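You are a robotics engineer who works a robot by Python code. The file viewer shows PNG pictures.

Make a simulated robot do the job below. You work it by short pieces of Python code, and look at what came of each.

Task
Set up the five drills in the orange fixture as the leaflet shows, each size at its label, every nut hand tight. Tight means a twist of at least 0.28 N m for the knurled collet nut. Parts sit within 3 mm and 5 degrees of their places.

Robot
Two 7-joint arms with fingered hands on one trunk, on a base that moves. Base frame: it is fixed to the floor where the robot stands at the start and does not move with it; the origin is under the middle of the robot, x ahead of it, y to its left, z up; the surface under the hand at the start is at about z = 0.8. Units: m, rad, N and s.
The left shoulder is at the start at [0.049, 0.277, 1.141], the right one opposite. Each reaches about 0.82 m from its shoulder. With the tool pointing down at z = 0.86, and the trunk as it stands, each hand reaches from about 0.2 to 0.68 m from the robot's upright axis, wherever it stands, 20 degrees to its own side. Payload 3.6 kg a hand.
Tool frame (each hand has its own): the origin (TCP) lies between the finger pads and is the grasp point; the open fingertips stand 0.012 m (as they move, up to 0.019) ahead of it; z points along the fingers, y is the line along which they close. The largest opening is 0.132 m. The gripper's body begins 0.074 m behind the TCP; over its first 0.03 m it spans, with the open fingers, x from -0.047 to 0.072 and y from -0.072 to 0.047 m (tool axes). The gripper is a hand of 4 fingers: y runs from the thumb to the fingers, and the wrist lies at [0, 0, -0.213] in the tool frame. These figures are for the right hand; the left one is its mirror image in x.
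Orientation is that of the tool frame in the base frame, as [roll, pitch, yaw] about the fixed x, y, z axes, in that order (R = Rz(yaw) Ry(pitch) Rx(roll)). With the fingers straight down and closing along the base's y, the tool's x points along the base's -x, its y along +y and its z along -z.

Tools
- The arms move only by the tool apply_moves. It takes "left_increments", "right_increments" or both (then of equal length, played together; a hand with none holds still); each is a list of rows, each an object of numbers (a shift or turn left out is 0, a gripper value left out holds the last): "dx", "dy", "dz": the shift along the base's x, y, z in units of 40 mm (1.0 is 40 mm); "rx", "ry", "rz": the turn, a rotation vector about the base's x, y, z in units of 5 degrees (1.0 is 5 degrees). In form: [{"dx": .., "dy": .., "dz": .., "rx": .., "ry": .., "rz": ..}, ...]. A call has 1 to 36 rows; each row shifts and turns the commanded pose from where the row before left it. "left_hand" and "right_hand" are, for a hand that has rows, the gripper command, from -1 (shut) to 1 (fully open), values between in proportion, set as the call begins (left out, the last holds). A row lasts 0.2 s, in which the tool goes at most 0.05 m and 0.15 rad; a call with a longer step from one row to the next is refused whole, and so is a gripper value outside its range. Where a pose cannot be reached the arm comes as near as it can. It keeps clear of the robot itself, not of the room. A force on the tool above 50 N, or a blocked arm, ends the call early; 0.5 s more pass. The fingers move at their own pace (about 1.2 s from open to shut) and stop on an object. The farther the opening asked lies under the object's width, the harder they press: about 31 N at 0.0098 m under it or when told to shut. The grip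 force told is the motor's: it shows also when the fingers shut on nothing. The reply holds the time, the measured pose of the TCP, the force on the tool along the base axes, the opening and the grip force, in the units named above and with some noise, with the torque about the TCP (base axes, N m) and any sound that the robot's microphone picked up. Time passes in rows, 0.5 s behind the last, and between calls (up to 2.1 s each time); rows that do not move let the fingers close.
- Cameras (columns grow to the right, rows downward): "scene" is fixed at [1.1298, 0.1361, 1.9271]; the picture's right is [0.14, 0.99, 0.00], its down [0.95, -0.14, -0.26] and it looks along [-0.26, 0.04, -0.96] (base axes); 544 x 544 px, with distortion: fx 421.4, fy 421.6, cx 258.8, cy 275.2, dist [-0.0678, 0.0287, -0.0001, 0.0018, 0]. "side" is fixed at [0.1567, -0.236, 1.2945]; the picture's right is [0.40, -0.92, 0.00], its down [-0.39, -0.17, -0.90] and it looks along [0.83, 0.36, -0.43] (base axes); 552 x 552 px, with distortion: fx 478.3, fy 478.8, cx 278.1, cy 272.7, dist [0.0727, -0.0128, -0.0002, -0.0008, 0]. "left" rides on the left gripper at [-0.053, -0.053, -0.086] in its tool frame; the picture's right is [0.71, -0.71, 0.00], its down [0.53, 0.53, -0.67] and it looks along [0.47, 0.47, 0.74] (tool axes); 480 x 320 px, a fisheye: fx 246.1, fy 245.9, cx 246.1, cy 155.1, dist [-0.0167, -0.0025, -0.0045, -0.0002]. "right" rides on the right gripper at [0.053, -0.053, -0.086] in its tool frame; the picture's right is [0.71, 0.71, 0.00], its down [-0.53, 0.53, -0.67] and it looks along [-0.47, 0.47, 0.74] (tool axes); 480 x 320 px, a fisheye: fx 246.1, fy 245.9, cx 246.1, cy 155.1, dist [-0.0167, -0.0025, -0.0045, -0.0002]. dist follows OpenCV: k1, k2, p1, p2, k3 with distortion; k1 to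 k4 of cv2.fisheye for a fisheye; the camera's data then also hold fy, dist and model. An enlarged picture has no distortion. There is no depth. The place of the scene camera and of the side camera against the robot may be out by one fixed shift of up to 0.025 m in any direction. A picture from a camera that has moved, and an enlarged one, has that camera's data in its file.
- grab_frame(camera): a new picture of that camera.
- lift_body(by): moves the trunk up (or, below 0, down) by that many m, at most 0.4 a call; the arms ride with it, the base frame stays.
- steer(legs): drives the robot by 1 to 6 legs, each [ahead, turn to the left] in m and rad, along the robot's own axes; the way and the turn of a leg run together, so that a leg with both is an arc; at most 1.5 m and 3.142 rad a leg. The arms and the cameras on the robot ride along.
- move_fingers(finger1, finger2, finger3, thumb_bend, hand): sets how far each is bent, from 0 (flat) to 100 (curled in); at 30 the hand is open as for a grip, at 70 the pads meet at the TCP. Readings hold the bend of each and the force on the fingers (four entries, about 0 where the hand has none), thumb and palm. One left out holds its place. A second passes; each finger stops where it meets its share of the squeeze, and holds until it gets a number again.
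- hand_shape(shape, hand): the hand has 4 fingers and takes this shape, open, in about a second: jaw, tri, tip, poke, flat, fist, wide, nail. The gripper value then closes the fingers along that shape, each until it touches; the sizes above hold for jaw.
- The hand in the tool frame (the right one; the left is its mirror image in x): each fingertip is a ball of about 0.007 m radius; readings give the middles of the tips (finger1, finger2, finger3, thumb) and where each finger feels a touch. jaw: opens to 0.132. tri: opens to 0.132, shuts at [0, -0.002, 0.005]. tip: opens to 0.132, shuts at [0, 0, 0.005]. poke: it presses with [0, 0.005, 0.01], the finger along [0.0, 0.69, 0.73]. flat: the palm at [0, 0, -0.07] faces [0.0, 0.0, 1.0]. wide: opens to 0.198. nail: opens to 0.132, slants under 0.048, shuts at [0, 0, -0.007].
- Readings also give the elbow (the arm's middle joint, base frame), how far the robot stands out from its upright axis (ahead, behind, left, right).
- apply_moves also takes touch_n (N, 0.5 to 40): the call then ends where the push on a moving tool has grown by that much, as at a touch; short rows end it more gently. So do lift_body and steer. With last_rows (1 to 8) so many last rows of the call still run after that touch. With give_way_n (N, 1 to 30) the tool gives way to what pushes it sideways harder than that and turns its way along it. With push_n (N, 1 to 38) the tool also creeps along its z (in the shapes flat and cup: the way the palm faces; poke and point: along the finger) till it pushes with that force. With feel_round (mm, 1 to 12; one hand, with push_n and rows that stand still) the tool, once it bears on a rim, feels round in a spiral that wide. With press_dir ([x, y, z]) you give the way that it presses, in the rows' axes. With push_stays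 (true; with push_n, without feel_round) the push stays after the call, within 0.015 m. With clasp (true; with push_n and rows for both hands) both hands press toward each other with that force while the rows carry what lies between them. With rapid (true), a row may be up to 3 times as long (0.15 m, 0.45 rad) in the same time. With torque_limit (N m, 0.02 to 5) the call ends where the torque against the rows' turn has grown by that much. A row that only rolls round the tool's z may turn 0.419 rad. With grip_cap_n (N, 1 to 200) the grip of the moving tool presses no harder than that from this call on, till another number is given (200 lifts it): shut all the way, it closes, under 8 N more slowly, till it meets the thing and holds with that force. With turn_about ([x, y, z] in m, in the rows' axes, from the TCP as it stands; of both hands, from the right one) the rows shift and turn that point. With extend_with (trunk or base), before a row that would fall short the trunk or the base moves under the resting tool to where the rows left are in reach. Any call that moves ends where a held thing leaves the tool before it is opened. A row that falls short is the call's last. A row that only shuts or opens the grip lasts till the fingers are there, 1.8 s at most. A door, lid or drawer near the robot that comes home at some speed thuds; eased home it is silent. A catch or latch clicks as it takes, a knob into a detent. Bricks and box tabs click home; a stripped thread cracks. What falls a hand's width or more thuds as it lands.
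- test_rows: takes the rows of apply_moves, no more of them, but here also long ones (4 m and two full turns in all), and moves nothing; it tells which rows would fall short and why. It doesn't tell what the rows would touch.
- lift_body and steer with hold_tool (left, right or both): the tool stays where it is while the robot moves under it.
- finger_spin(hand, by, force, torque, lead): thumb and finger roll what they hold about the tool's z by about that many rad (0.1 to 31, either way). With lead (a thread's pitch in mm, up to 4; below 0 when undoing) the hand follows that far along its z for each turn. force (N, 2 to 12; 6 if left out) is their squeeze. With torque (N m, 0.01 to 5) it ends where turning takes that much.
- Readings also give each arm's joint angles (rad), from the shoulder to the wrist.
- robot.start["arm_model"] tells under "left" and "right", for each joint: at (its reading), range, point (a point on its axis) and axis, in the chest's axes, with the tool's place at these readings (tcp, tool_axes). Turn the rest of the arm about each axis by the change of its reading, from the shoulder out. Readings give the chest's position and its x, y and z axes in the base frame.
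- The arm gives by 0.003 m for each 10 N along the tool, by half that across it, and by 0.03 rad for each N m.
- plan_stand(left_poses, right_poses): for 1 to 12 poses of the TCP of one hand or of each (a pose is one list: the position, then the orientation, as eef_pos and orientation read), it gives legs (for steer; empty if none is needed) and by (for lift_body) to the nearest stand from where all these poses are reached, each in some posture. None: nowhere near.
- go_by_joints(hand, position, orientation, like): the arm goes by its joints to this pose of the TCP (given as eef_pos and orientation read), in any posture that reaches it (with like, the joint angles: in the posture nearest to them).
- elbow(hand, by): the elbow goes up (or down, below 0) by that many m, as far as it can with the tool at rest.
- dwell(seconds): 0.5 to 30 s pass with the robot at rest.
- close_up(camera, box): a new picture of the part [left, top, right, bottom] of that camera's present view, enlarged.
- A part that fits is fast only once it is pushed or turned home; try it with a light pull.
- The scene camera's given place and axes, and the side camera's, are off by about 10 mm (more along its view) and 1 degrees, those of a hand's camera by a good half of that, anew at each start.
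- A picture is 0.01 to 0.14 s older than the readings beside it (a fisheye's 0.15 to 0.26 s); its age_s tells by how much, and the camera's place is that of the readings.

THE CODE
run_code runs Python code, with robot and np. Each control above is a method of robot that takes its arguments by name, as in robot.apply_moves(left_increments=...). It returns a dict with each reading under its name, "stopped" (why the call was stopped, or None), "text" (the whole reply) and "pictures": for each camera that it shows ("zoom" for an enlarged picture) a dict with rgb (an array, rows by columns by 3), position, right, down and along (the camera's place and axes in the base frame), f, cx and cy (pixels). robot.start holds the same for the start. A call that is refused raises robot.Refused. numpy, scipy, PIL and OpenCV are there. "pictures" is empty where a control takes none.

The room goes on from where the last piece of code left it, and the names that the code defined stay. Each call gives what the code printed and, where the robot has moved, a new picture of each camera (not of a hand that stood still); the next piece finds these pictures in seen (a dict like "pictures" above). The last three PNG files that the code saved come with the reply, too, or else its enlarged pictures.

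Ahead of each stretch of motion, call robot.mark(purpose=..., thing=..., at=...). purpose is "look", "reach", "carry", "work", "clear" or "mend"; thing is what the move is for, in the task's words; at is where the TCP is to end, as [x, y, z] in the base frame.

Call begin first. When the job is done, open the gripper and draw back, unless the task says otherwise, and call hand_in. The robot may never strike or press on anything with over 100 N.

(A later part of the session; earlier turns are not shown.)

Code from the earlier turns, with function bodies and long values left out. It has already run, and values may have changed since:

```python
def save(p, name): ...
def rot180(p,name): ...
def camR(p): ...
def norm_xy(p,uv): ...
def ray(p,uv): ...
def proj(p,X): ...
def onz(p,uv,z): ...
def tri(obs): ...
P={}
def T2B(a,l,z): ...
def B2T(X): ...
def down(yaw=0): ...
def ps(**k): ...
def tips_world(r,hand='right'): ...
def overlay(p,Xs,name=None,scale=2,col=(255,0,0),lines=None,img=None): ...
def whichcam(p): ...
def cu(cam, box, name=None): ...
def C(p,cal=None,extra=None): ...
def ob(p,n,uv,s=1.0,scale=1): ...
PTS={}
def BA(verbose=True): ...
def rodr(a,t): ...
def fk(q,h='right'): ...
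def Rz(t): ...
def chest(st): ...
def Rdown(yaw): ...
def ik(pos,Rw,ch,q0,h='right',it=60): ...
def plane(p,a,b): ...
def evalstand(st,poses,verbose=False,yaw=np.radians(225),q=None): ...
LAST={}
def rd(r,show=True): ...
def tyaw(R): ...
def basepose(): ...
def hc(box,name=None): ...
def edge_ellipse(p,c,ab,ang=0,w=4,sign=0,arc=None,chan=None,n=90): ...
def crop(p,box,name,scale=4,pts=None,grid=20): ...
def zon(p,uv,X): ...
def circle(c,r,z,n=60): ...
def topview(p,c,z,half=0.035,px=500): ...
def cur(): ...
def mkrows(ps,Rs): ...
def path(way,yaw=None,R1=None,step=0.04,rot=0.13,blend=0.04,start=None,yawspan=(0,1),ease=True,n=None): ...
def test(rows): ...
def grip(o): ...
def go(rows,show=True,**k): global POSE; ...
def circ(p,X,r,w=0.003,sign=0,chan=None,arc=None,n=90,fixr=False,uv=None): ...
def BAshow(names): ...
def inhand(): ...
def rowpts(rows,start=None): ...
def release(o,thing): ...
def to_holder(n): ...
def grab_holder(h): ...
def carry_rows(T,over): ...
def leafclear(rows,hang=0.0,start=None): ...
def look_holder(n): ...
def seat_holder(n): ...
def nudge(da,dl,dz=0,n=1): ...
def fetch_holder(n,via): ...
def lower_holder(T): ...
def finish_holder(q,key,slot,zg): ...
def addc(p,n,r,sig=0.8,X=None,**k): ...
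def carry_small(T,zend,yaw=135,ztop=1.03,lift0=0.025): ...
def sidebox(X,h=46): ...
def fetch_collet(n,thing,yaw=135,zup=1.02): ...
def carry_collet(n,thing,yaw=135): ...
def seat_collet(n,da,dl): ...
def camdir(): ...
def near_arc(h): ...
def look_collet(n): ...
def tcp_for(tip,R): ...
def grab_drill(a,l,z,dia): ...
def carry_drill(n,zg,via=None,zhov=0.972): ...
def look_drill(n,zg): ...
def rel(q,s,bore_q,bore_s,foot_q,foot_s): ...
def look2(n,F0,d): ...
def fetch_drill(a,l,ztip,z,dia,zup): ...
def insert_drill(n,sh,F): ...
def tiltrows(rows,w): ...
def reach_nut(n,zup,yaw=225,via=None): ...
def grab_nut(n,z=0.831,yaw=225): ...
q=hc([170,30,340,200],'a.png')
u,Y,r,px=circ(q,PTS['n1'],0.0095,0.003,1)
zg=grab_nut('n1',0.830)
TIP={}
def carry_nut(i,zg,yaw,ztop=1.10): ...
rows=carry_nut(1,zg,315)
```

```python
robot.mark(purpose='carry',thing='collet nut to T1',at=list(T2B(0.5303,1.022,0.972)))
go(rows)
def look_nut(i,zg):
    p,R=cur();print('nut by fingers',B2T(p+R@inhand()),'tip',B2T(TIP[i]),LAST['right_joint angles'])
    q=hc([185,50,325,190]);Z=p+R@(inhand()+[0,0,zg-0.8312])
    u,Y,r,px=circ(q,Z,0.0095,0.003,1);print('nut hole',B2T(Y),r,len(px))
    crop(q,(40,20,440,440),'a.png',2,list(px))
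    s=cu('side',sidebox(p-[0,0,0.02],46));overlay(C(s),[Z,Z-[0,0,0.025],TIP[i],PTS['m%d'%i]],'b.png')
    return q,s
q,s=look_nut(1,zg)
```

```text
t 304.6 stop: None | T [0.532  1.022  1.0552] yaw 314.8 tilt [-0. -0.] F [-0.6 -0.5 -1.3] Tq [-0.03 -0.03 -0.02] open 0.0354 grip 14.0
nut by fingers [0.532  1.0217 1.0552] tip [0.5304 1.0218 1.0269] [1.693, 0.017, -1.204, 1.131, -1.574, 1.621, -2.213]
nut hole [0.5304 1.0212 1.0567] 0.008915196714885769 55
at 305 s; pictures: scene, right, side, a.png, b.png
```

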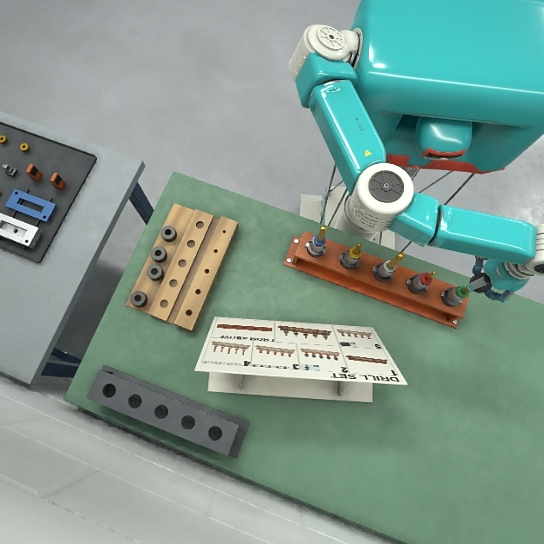

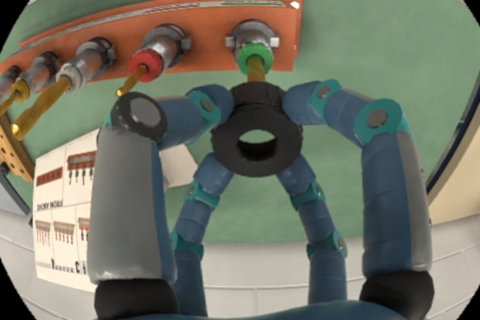

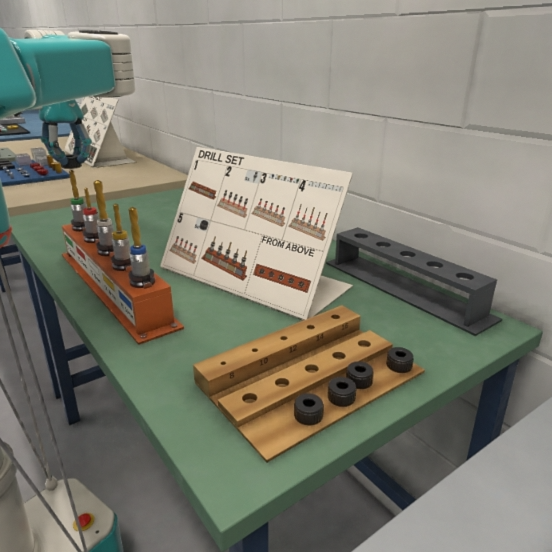

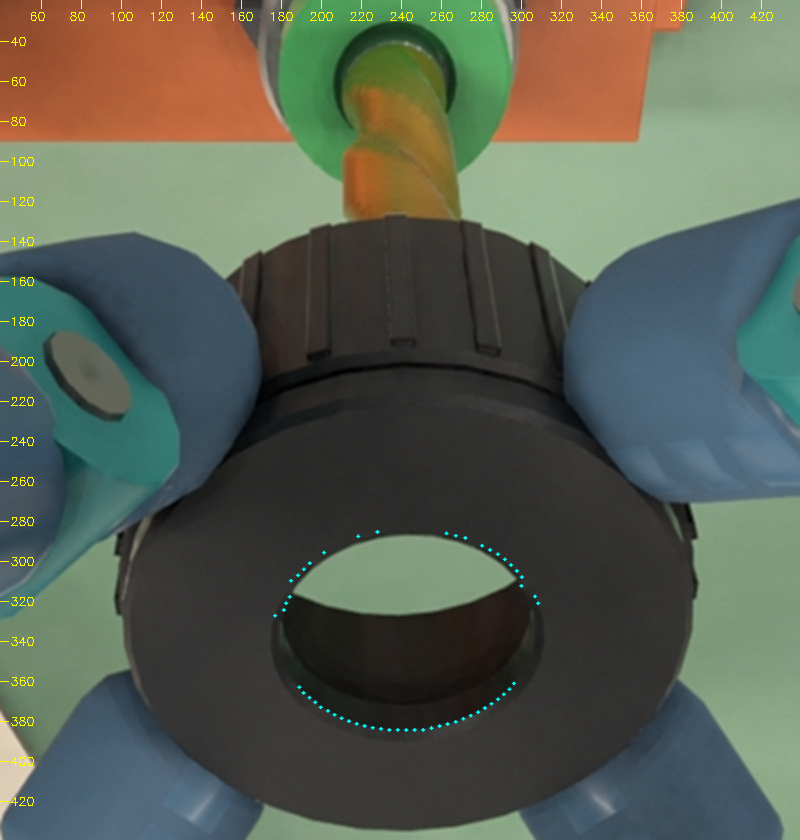

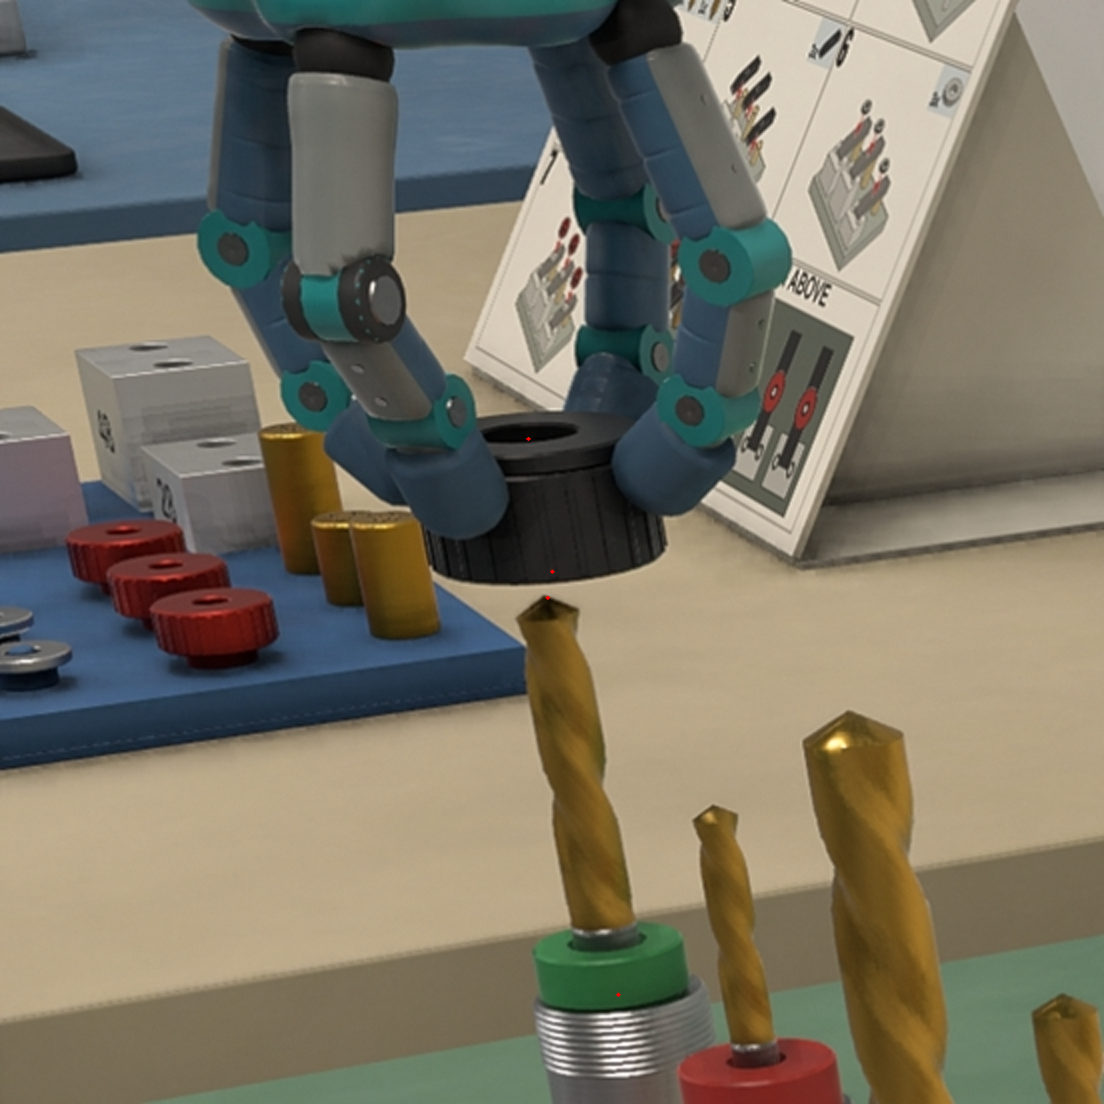

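```python
def lower_nut(i,da,dl,zend):
    z=cur()[0][2];n=int(np.ceil((z-zend)/0.005))
    go(nudge(da,dl,-0.004)+nudge(0,0,zend-z+0.004,n),touch_n=3)
def look_nut2(i):
    p,R=cur();print('nut by fingers',B2T(p+R@inhand()),'mouth',B2T(PTS['m%d'%i]))
    q=hc([190,45,320,175]);crop(q,(40,0,440,400),'a.png',2)
    s=cu('side',sidebox(PTS['m%d'%i]+[0,0,0.02],46));u=proj(C(s),PTS['m%d'%i])[0].astype(int)
    s2=dict(s,rgb=np.clip(255*(s['rgb']/255.)**0.7,0,255).astype(np.uint8));crop(s2,(u[0]-100,u[1]-110,u[0]+100,u[1]+70),'b.png',5,grid=10)
    return q,s
lower_nut(1,-0.0006,0.0003,0.9745);q,s=look_nut2(1)
```

```text
t 308.7 stop: None | T [0.5315 1.0225 0.9753] yaw 314.8 tilt [-0. -0.] F [ 0.1  0.5 -0.4] Tq [-0.01 -0.02 -0.01] open 0.0354 grip 13.8
nut by fingers [0.5312 1.0224 0.9753] mouth [0.5303 1.0224 0.9488]
at 309 s; pictures: scene, right, side, a.png, b.png
```

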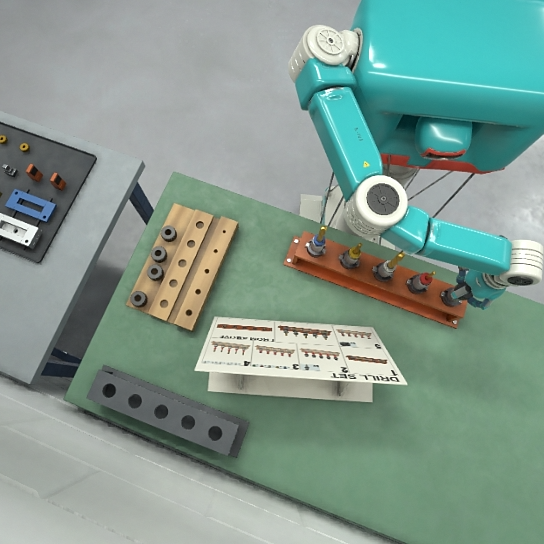

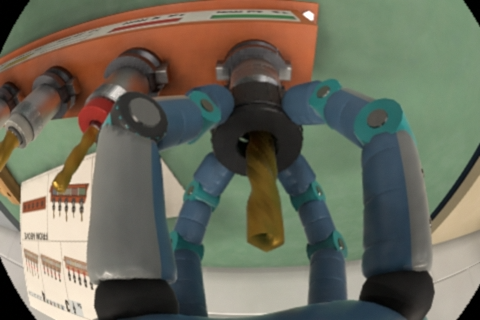

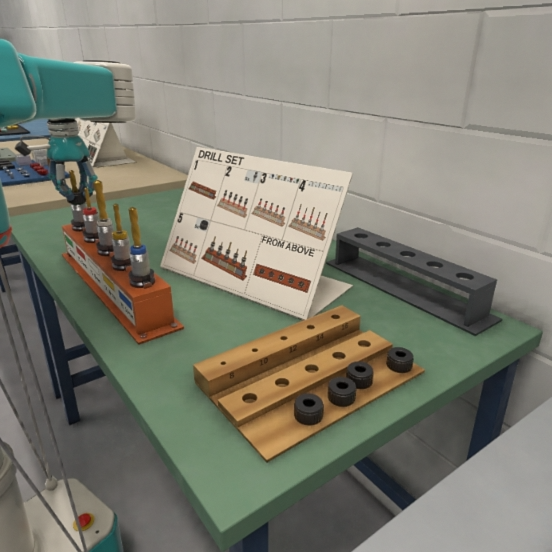

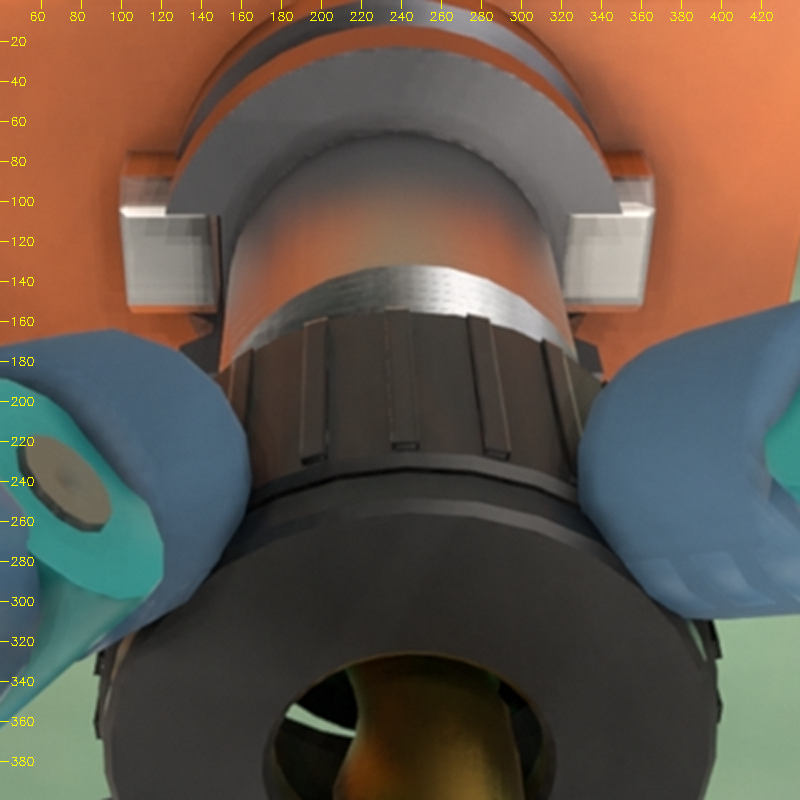

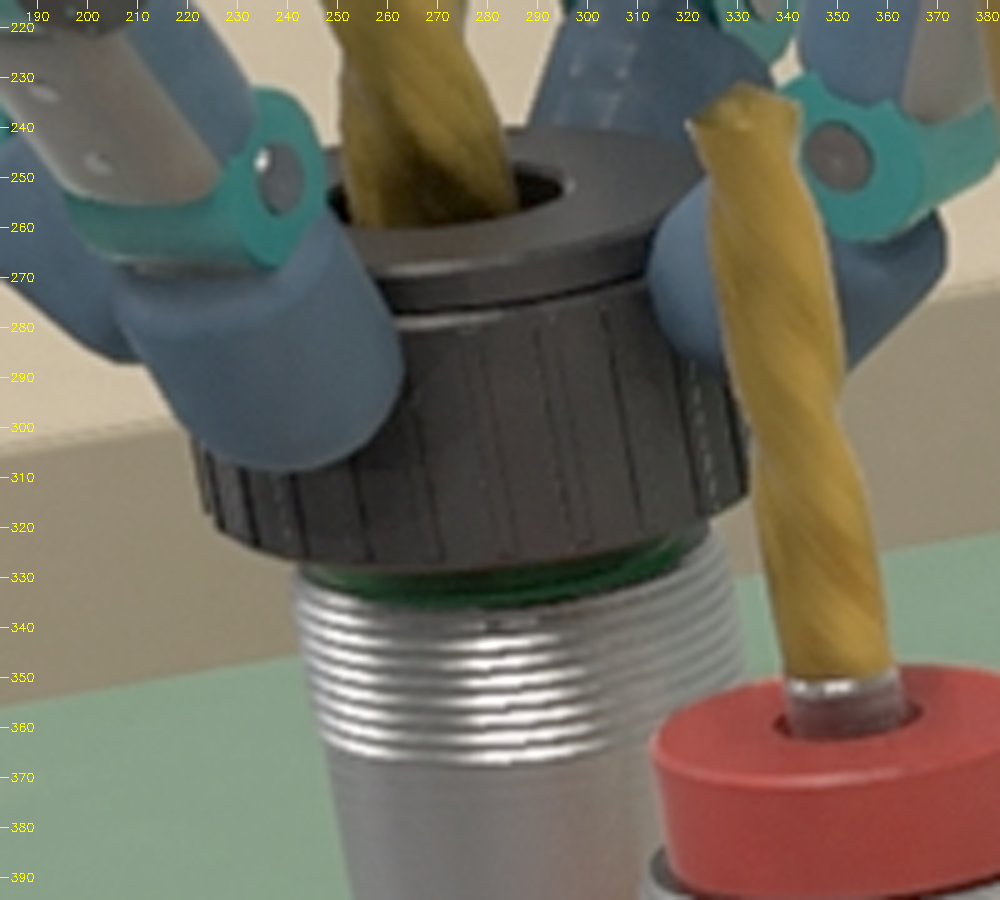

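```python
go(nudge(0.0012,0.0004,-0.0005)+nudge(0,0,-0.012,8),touch_n=3.5);q,s=look_nut2(1);print(LAST['text'][LAST['text'].find('right_eef'):])
```

```text
t 310.9 stop: stopped in row 9 (right hand): the force on the tool changed by as much as was asked; the commanded pose now lies on the row's line, as far along as the tool got | T [0.5307 1.0226 0.9677] yaw 314.8 tilt [-0. -0.] F [-1.7 -0.2  0. ] Tq [0.02 0.03 0.  ] open 0.0354 grip 13.8
nut by fingers [0.5303 1.0225 0.9677] mouth [0.5303 1.0224 0.9488]
right_eef_pos: [0.9687, 0.6236, 0.9677]
right_orientation: [-3.141, 0.0, 1.832]
right_contact_force: [-1.6, 0.7, 0.0]
right_ft_torque: [0.03, 0.02, 0.0]
right_opening: 0.0354
right_grip_force: 13.8
right_shape: jaw
right_bend: [60.0, 60.0, 60.0, 59.0]
right_finger forces: [13.3, 13.3, 12.2, 0.1, 13.9, 0.0]
right_fingertips: [[0.0237, -0.0001, 0.0053], [-0.0006, 0.0235, 0.0045], [-0.0233, 0.0005, 0.0048], [-0.0003, -0.0241, 0.0051]]
right_touch: [[0.0199, 0.0002, 0.0047], [0.0, 0.0199, 0.0053], [-0.0202, 0.0009, 0.0045], [0.0002, -0.0204, 0.005]]
right_joint angles: [1.56, -0.04, -1.326, 1.091, -1.66, 1.487, -2.231]
right_elbow: [0.8304, 0.3709, 1.2086]
right joints allow a turn about the tool's z of: [5.236, -0.698]
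trunk travel left (down, up): [-0.502, 0.174]
robot x, y, heading: [0.5512, 0.5999, -0.249]
stands out: [0.453, 0.252, 0.618, 0.358]
chest position: [0.5541, 0.5964, 1.2251]
chest axes: [[0.969, -0.2468, -0.0101], [0.2468, 0.9691, -0.0001], [0.0098, -0.0024, 0.9999]]
stopped in row 9 (right hand): the force on the tool changed by as much as was asked; the commanded pose now lies on the row's line, as far along as the tool got
at 311 s; pictures: scene, right, side, a.png, b.png
```

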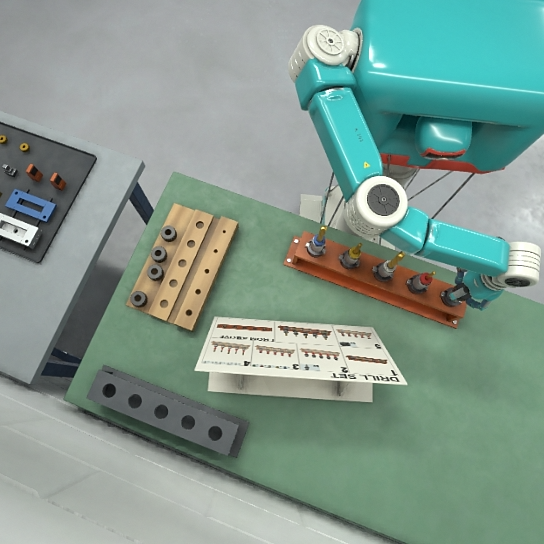

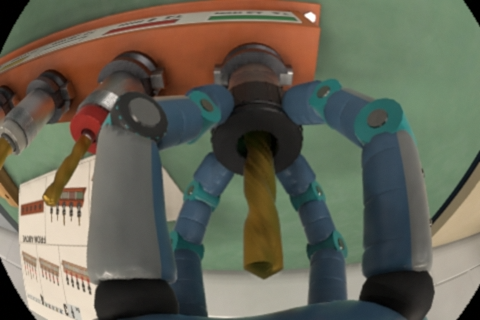

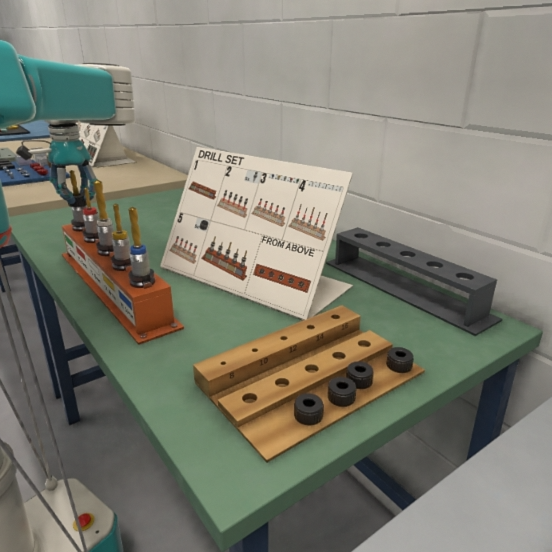

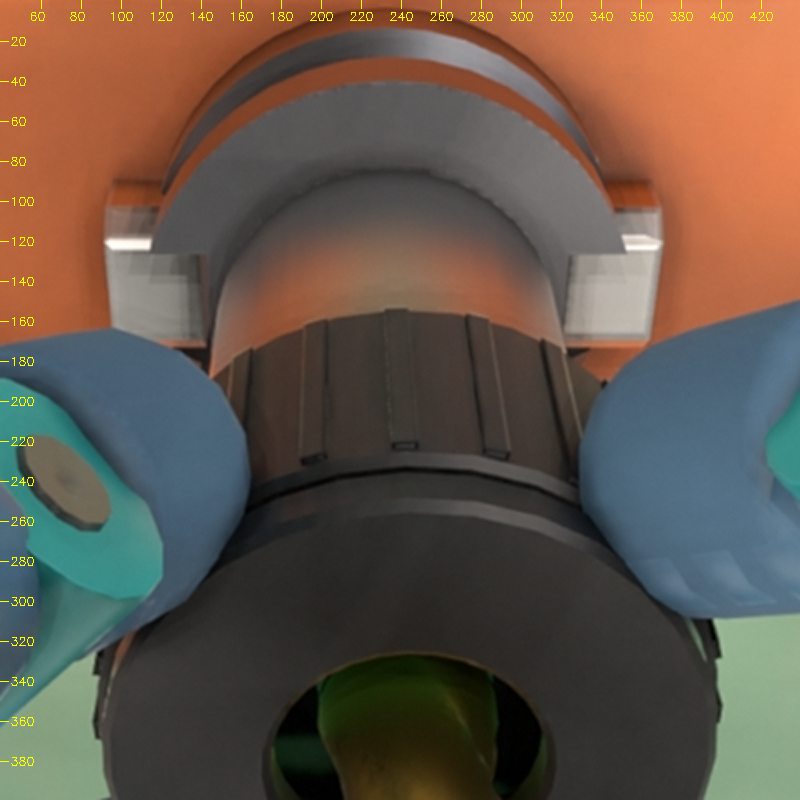

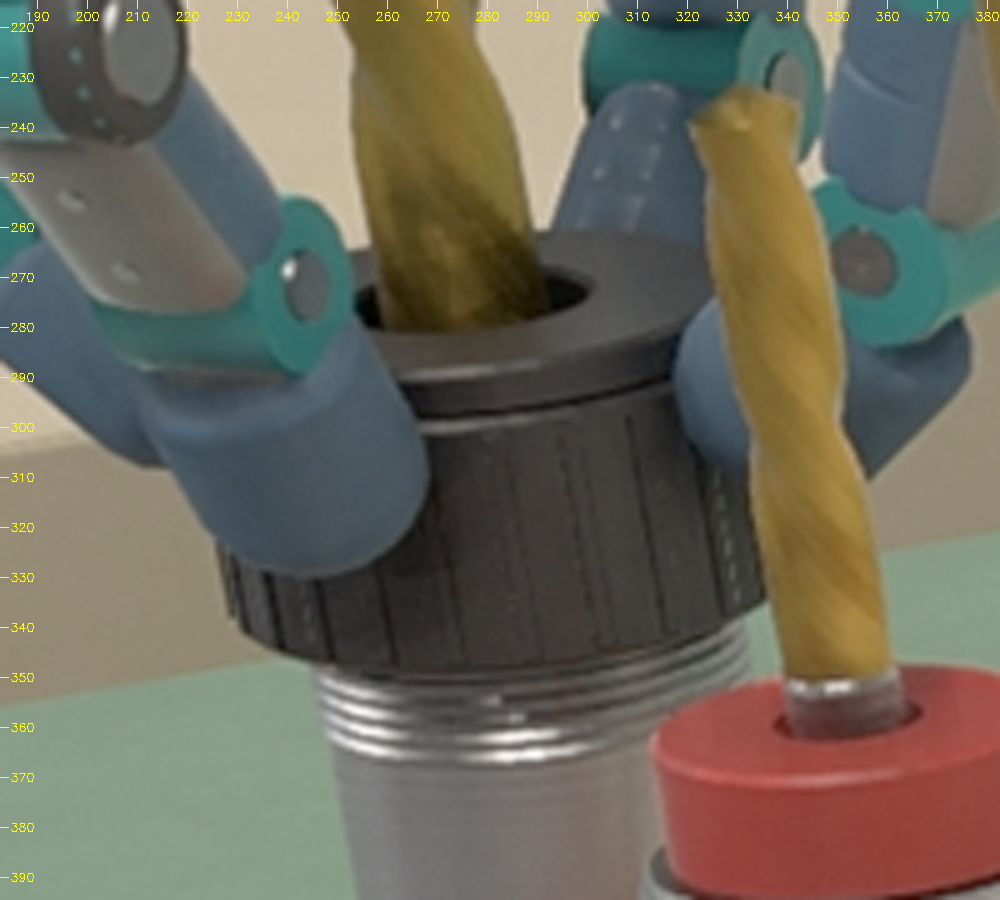

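```python
def roll(ang,per=0.39,ease=True):
    """ang>0: clockwise seen from above"""
    n=max(1,int(np.ceil(abs(ang)/per)));z=cur()[1][:,2];w=z*ang/n/np.radians(5)
    return [dict(rx=float(w[0]),ry=float(w[1]),rz=float(w[2])) for i in range(n)]
def allow():
    return LAST["right joints allow a turn about the tool's z of"]
def extra():
    t=LAST['text'];i=t.find('chest axes');print('   ',t[i:].split('\n',1)[1] if '\n' in t[i:] else '', '| q7',LAST['right_joint angles'][6],'fing',LAST['right_finger forces'])
robot.mark(purpose='work',thing='collet nut on T1',at=list(T2B(0.5303,1.022,0.961)))
rows=roll(5.0);test(rows)
go(rows,push_n=5,torque_limit=0.25);extra();q,s=look_nut2(1)
```

```text
13 rows: every row is in reach
right fingertips at the last pose, as now bent (base frame): [[0.945, 0.624, 0.961], [0.97, 0.647, 0.961], [0.992, 0.623, 0.961], [0.969, 0.599, 0.961]]
t 314.3 stop: None | T [0.5326 1.0235 0.9644] yaw 28.3 tilt [ 0.003 -0.   ] F [-1.7 -0.8  3.8] Tq [-0.    0.01  0.02] open 0.0356 grip 14.0
     | q7 2.758 fing [13.2, 13.5, 12.1, 0.1, 13.3, 0.0]
nut by fingers [0.5325 1.0232 0.9644] mouth [0.5303 1.0224 0.9488]
at 314 s; pictures: scene, right, side, a.png, b.png
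```

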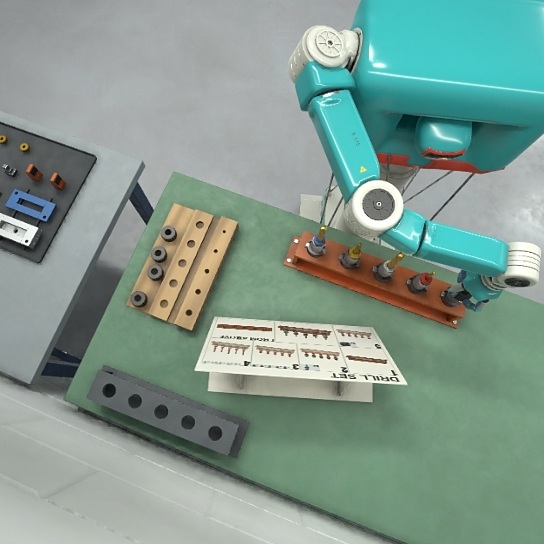

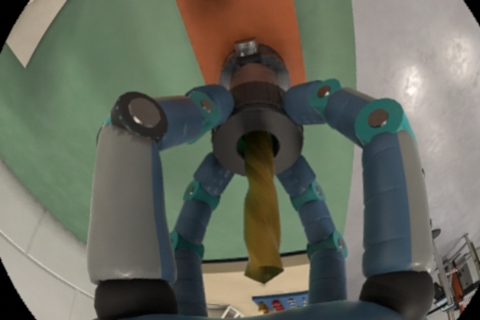

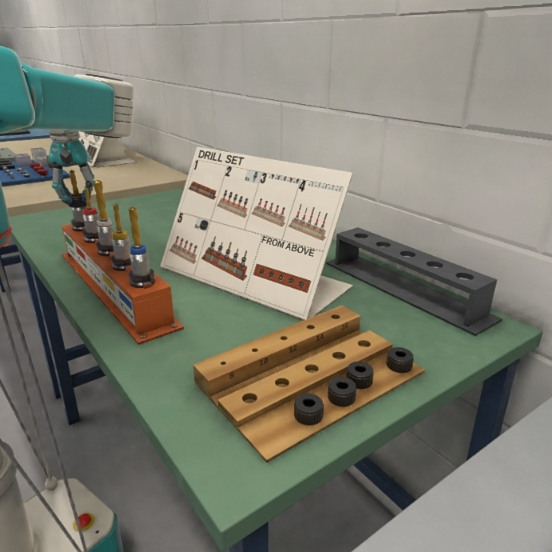

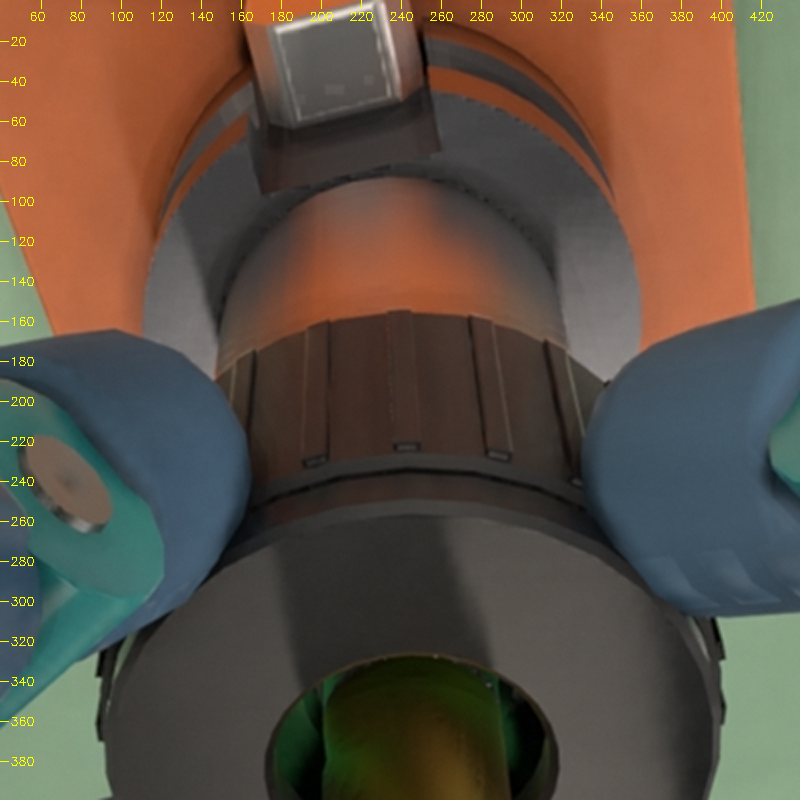

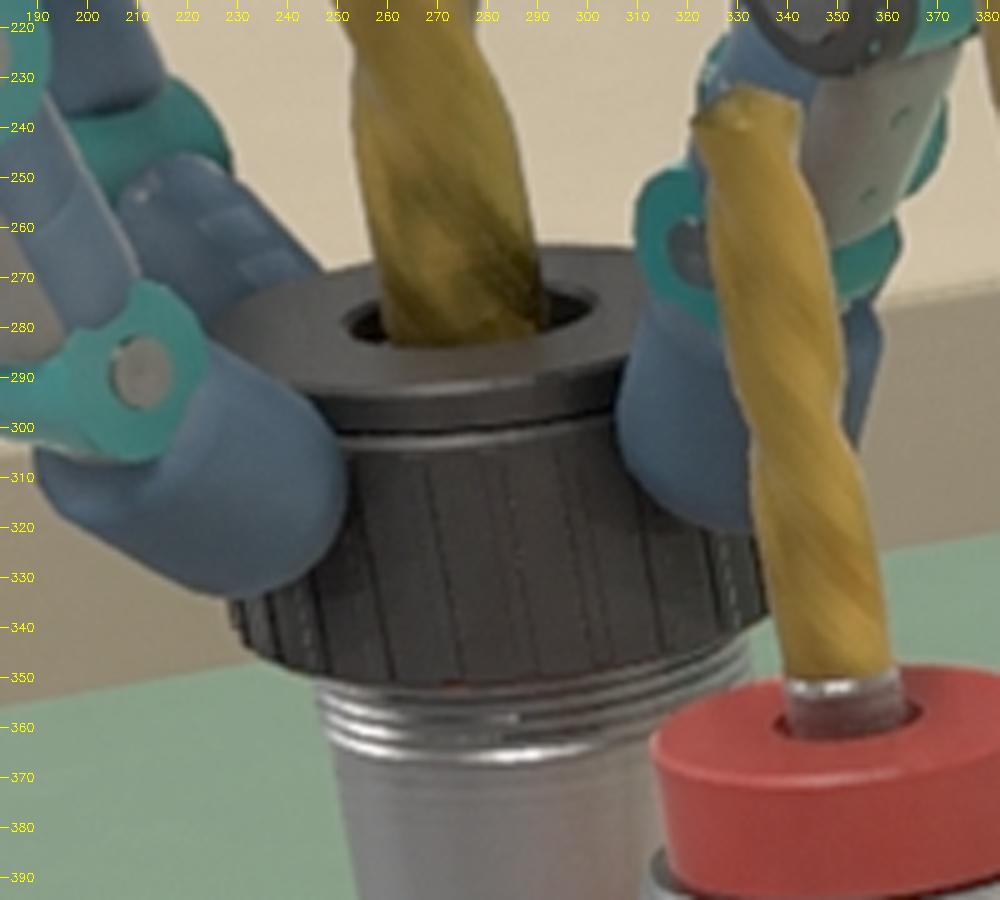

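```python
NUT={}
def windback(i,ztcp,qmin=-2.88,o=0.050):
    T=B2T(PTS['m%d'%i])+NUT.get('off',0)
    go([{}],right_hand=grip(o),show=False)
    ang=LAST['right_joint angles'][6]-qmin;c=B2T(cur()[0]);d=np.array([T[0]-c[0],T[1]-c[1],ztcp-c[2]])
    rows=(nudge(*d) if np.linalg.norm(d)>0.0012 else [])+roll(-ang,0.41)
    go(rows)
def stroke(cap=6,qmax=2.88,tl=0.2,push=2.5,per=0.39):
    go([{}],right_hand=-1,grip_cap_n=cap,show=False)
    if min(sorted(LAST['right_finger forces'][:3]+[LAST['right_finger forces'][4]]))<0.5*cap: go([{}],show=False)
    print('   grip',LAST['right_finger forces'],inhand(),LAST['right_opening'])
    q0=LAST['right_joint angles'][6]
    go(roll(qmax-q0,per),push_n=push,torque_limit=tl);extra()
    return (LAST['right_joint angles'][6]-q0)/2/np.pi
top=0.9678
windback(1,top-0.001);t=stroke();top-=0.0015*t;print(t,top);q,s=look_nut2(1)
```

```text
t 320.2 stop: None | T [0.5306 1.0227 0.9664] yaw 351.1 tilt [ 0.003 -0.001] F [ 0.9 -0.1  0.1] Tq [-0.02 -0.02  0.01] open 0.0498 grip 0.0
   grip [3.6, 3.7, 3.8, 0.0, 3.8, 0.0] [-0.0012  0.0003  0.    ] 0.0367
t 325.3 stop: None | T [0.5301 1.0212 0.9646] yaw 22.6 tilt [ 0.003 -0.006] F [ 1.4 -0.8  0.7] Tq [-0.   -0.04  0.04] open 0.0368 grip 5.7
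     | q7 2.878 fing [5.4, 5.4, 5.6, 0.0, 5.3, 0.0]
0.9122761338027441 0.9664315857992959
nut by fingers [0.5307 1.0214 0.9646] mouth [0.5303 1.0224 0.9488]
at 325 s; pictures: scene, right, side, a.png, b.png
```

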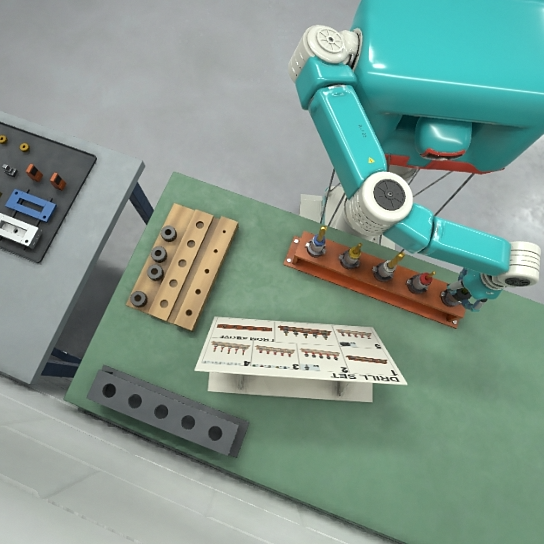

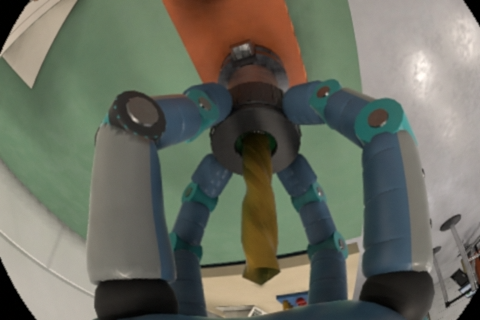

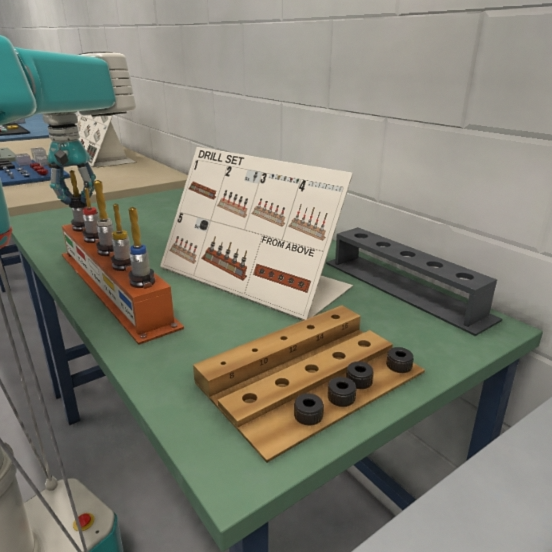

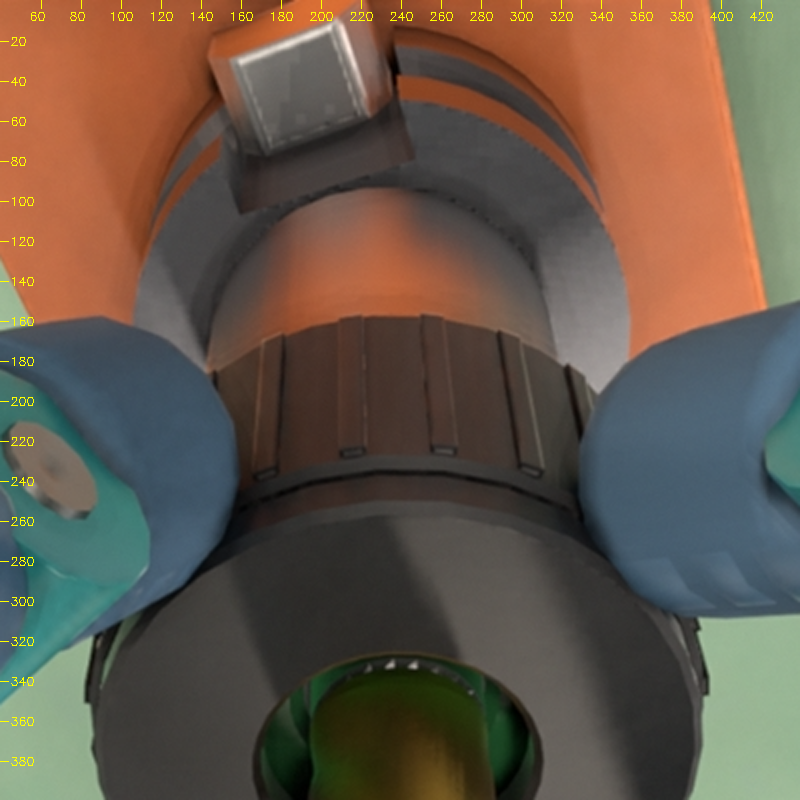

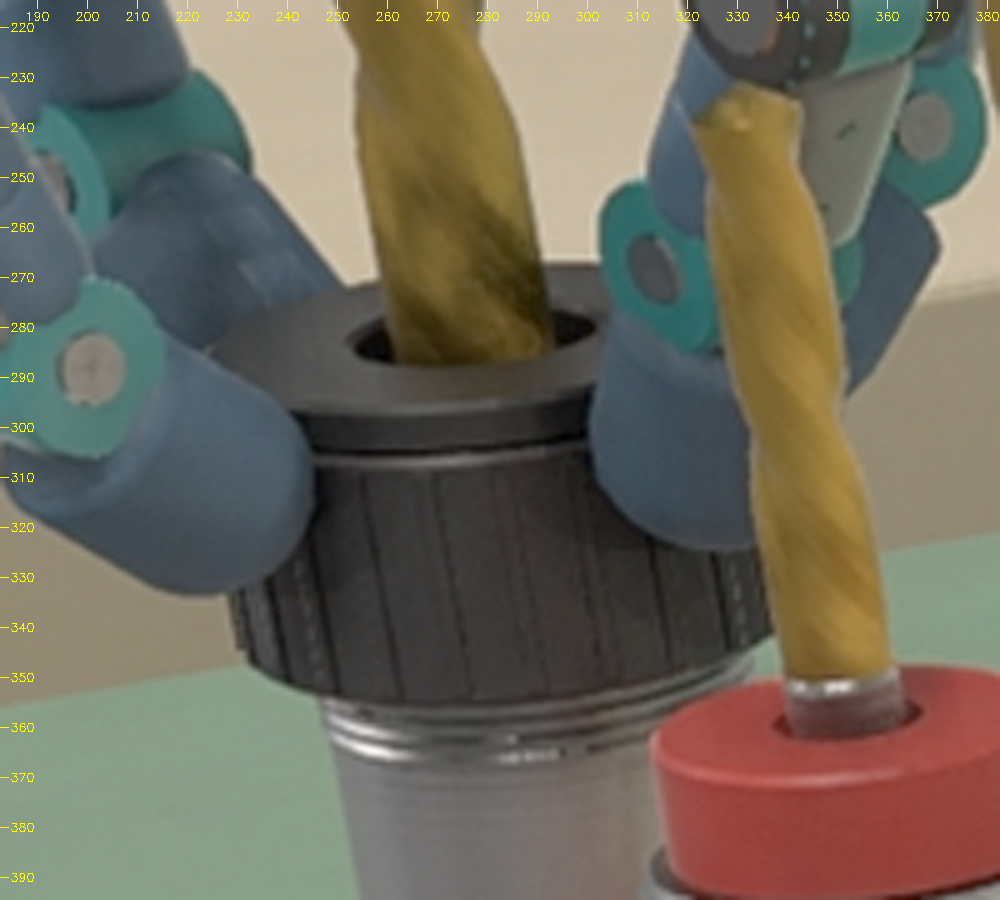

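```python
windback(1,top-0.001);t=stroke();top-=0.0015*t;print(t,top);q,s=look_nut2(1)
```

```text
t 330.1 stop: None | T [0.5308 1.0244 0.9651] yaw 352.5 tilt [ 0.003 -0.002] F [-0.  -0.1  0.9] Tq [ 0.    0.   -0.02] open 0.0496 grip 0.0
   grip [3.9, 3.4, 3.5, 0.1, 5.0, 0.0] [-0.0003 -0.0006  0.    ] 0.0368
t 335.3 stop: None | T [0.5305 1.0227 0.9629] yaw 22.3 tilt [0.003 0.002] F [-1.7 -0.3  0.7] Tq [-0.02 -0.04  0.05] open 0.0367 grip 5.9
     | q7 2.875 fing [5.7, 5.4, 5.4, 0.0, 6.7, 0.1]
0.9164141623231333 0.9650569645558111
nut by fingers [0.5315 1.0228 0.9629] mouth [0.5303 1.0224 0.9488]
at 335 s; pictures: scene, side, a.png, b.png
```

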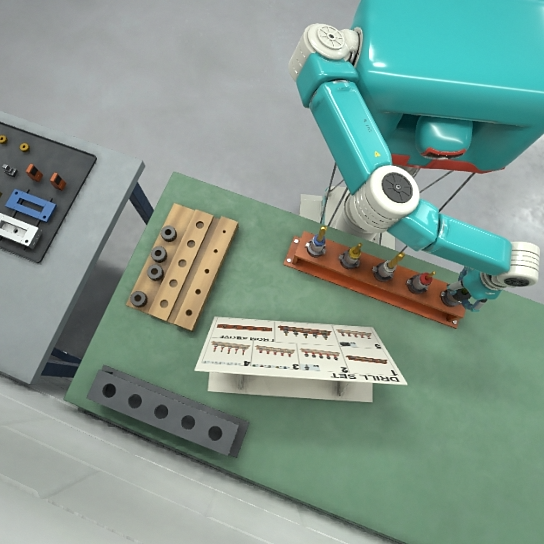

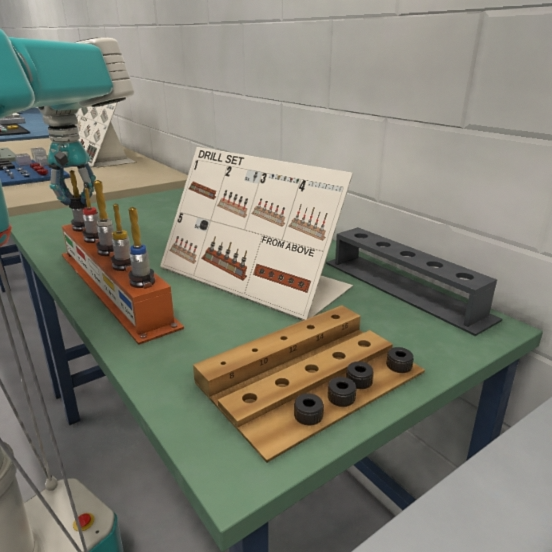

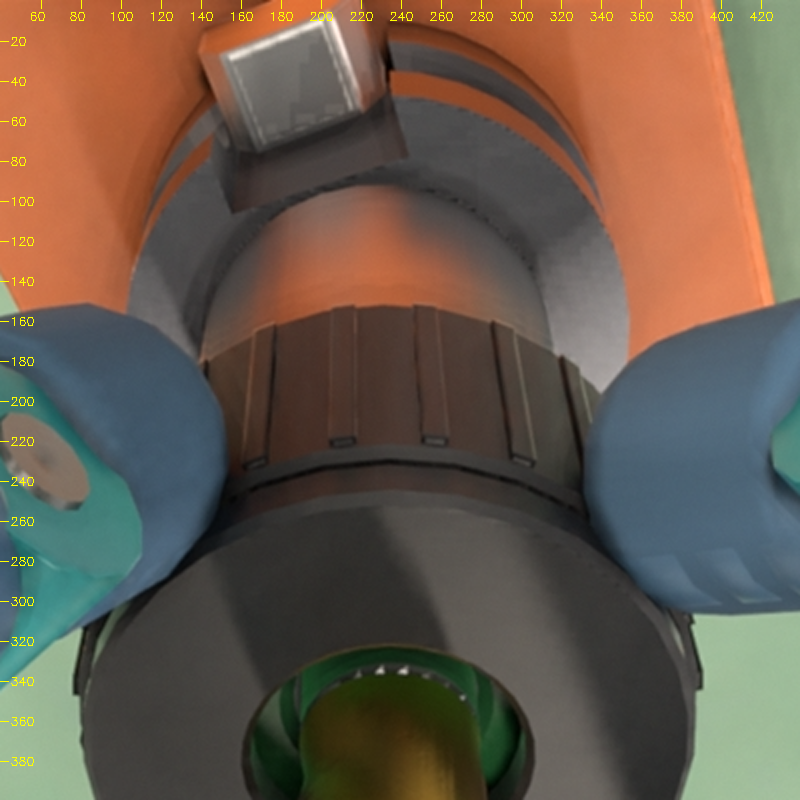

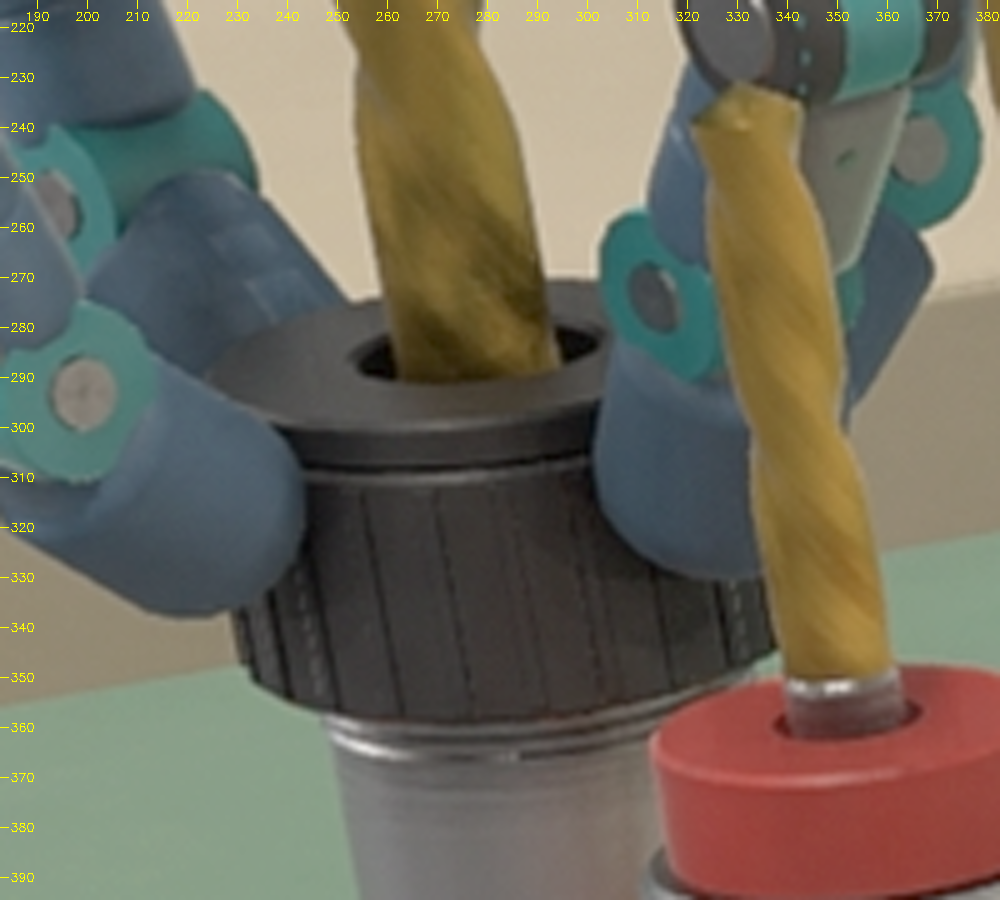

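```python
print(LAST['right_joint angles'],B2T(LAST['right_elbow']))
windback(1,top-0.001);t=stroke();top-=0.0015*t;print(t,top,LAST['right_joint angles'],B2T(LAST['right_elbow']));q,s=look_nut2(1)
```

```text
[1.682, -0.028, -1.517, 1.091, -1.454, 1.337, 2.875] [0.5332 0.7384 1.2427]
t 340.5 stop: None | T [0.5314 1.0246 0.9628] yaw 351.9 tilt [0.    0.001] F [ 0.1  0.2 -0.1] Tq [ 0.01 -0.03  0.01] open 0.0488 grip 0.0
   grip [5.0, 4.5, 5.0, 0.0, 5.9, 0.1] [-0.0001 -0.0012  0.    ] 0.0357
t 345.4 stop: None | T [0.5319 1.0233 0.961 ] yaw 21.6 tilt [ 0.    -0.003] F [-1.1 -2.7  2.3] Tq [-0.01  0.    0.07] open 0.0364 grip 6.0
     | q7 2.878 fing [6.1, 5.2, 5.6, 0.0, 7.3, 0.0]
0.9160958524369496 0.9636828207771557 [1.655, -0.038, -1.494, 1.072, -1.487, 1.356, 2.878] [0.5353 0.7392 1.2314]
nut by fingers [0.5322 1.0226 0.961 ] mouth [0.5303 1.0224 0.9488]
at 345 s; pictures: scene, side, a.png, b.png
```

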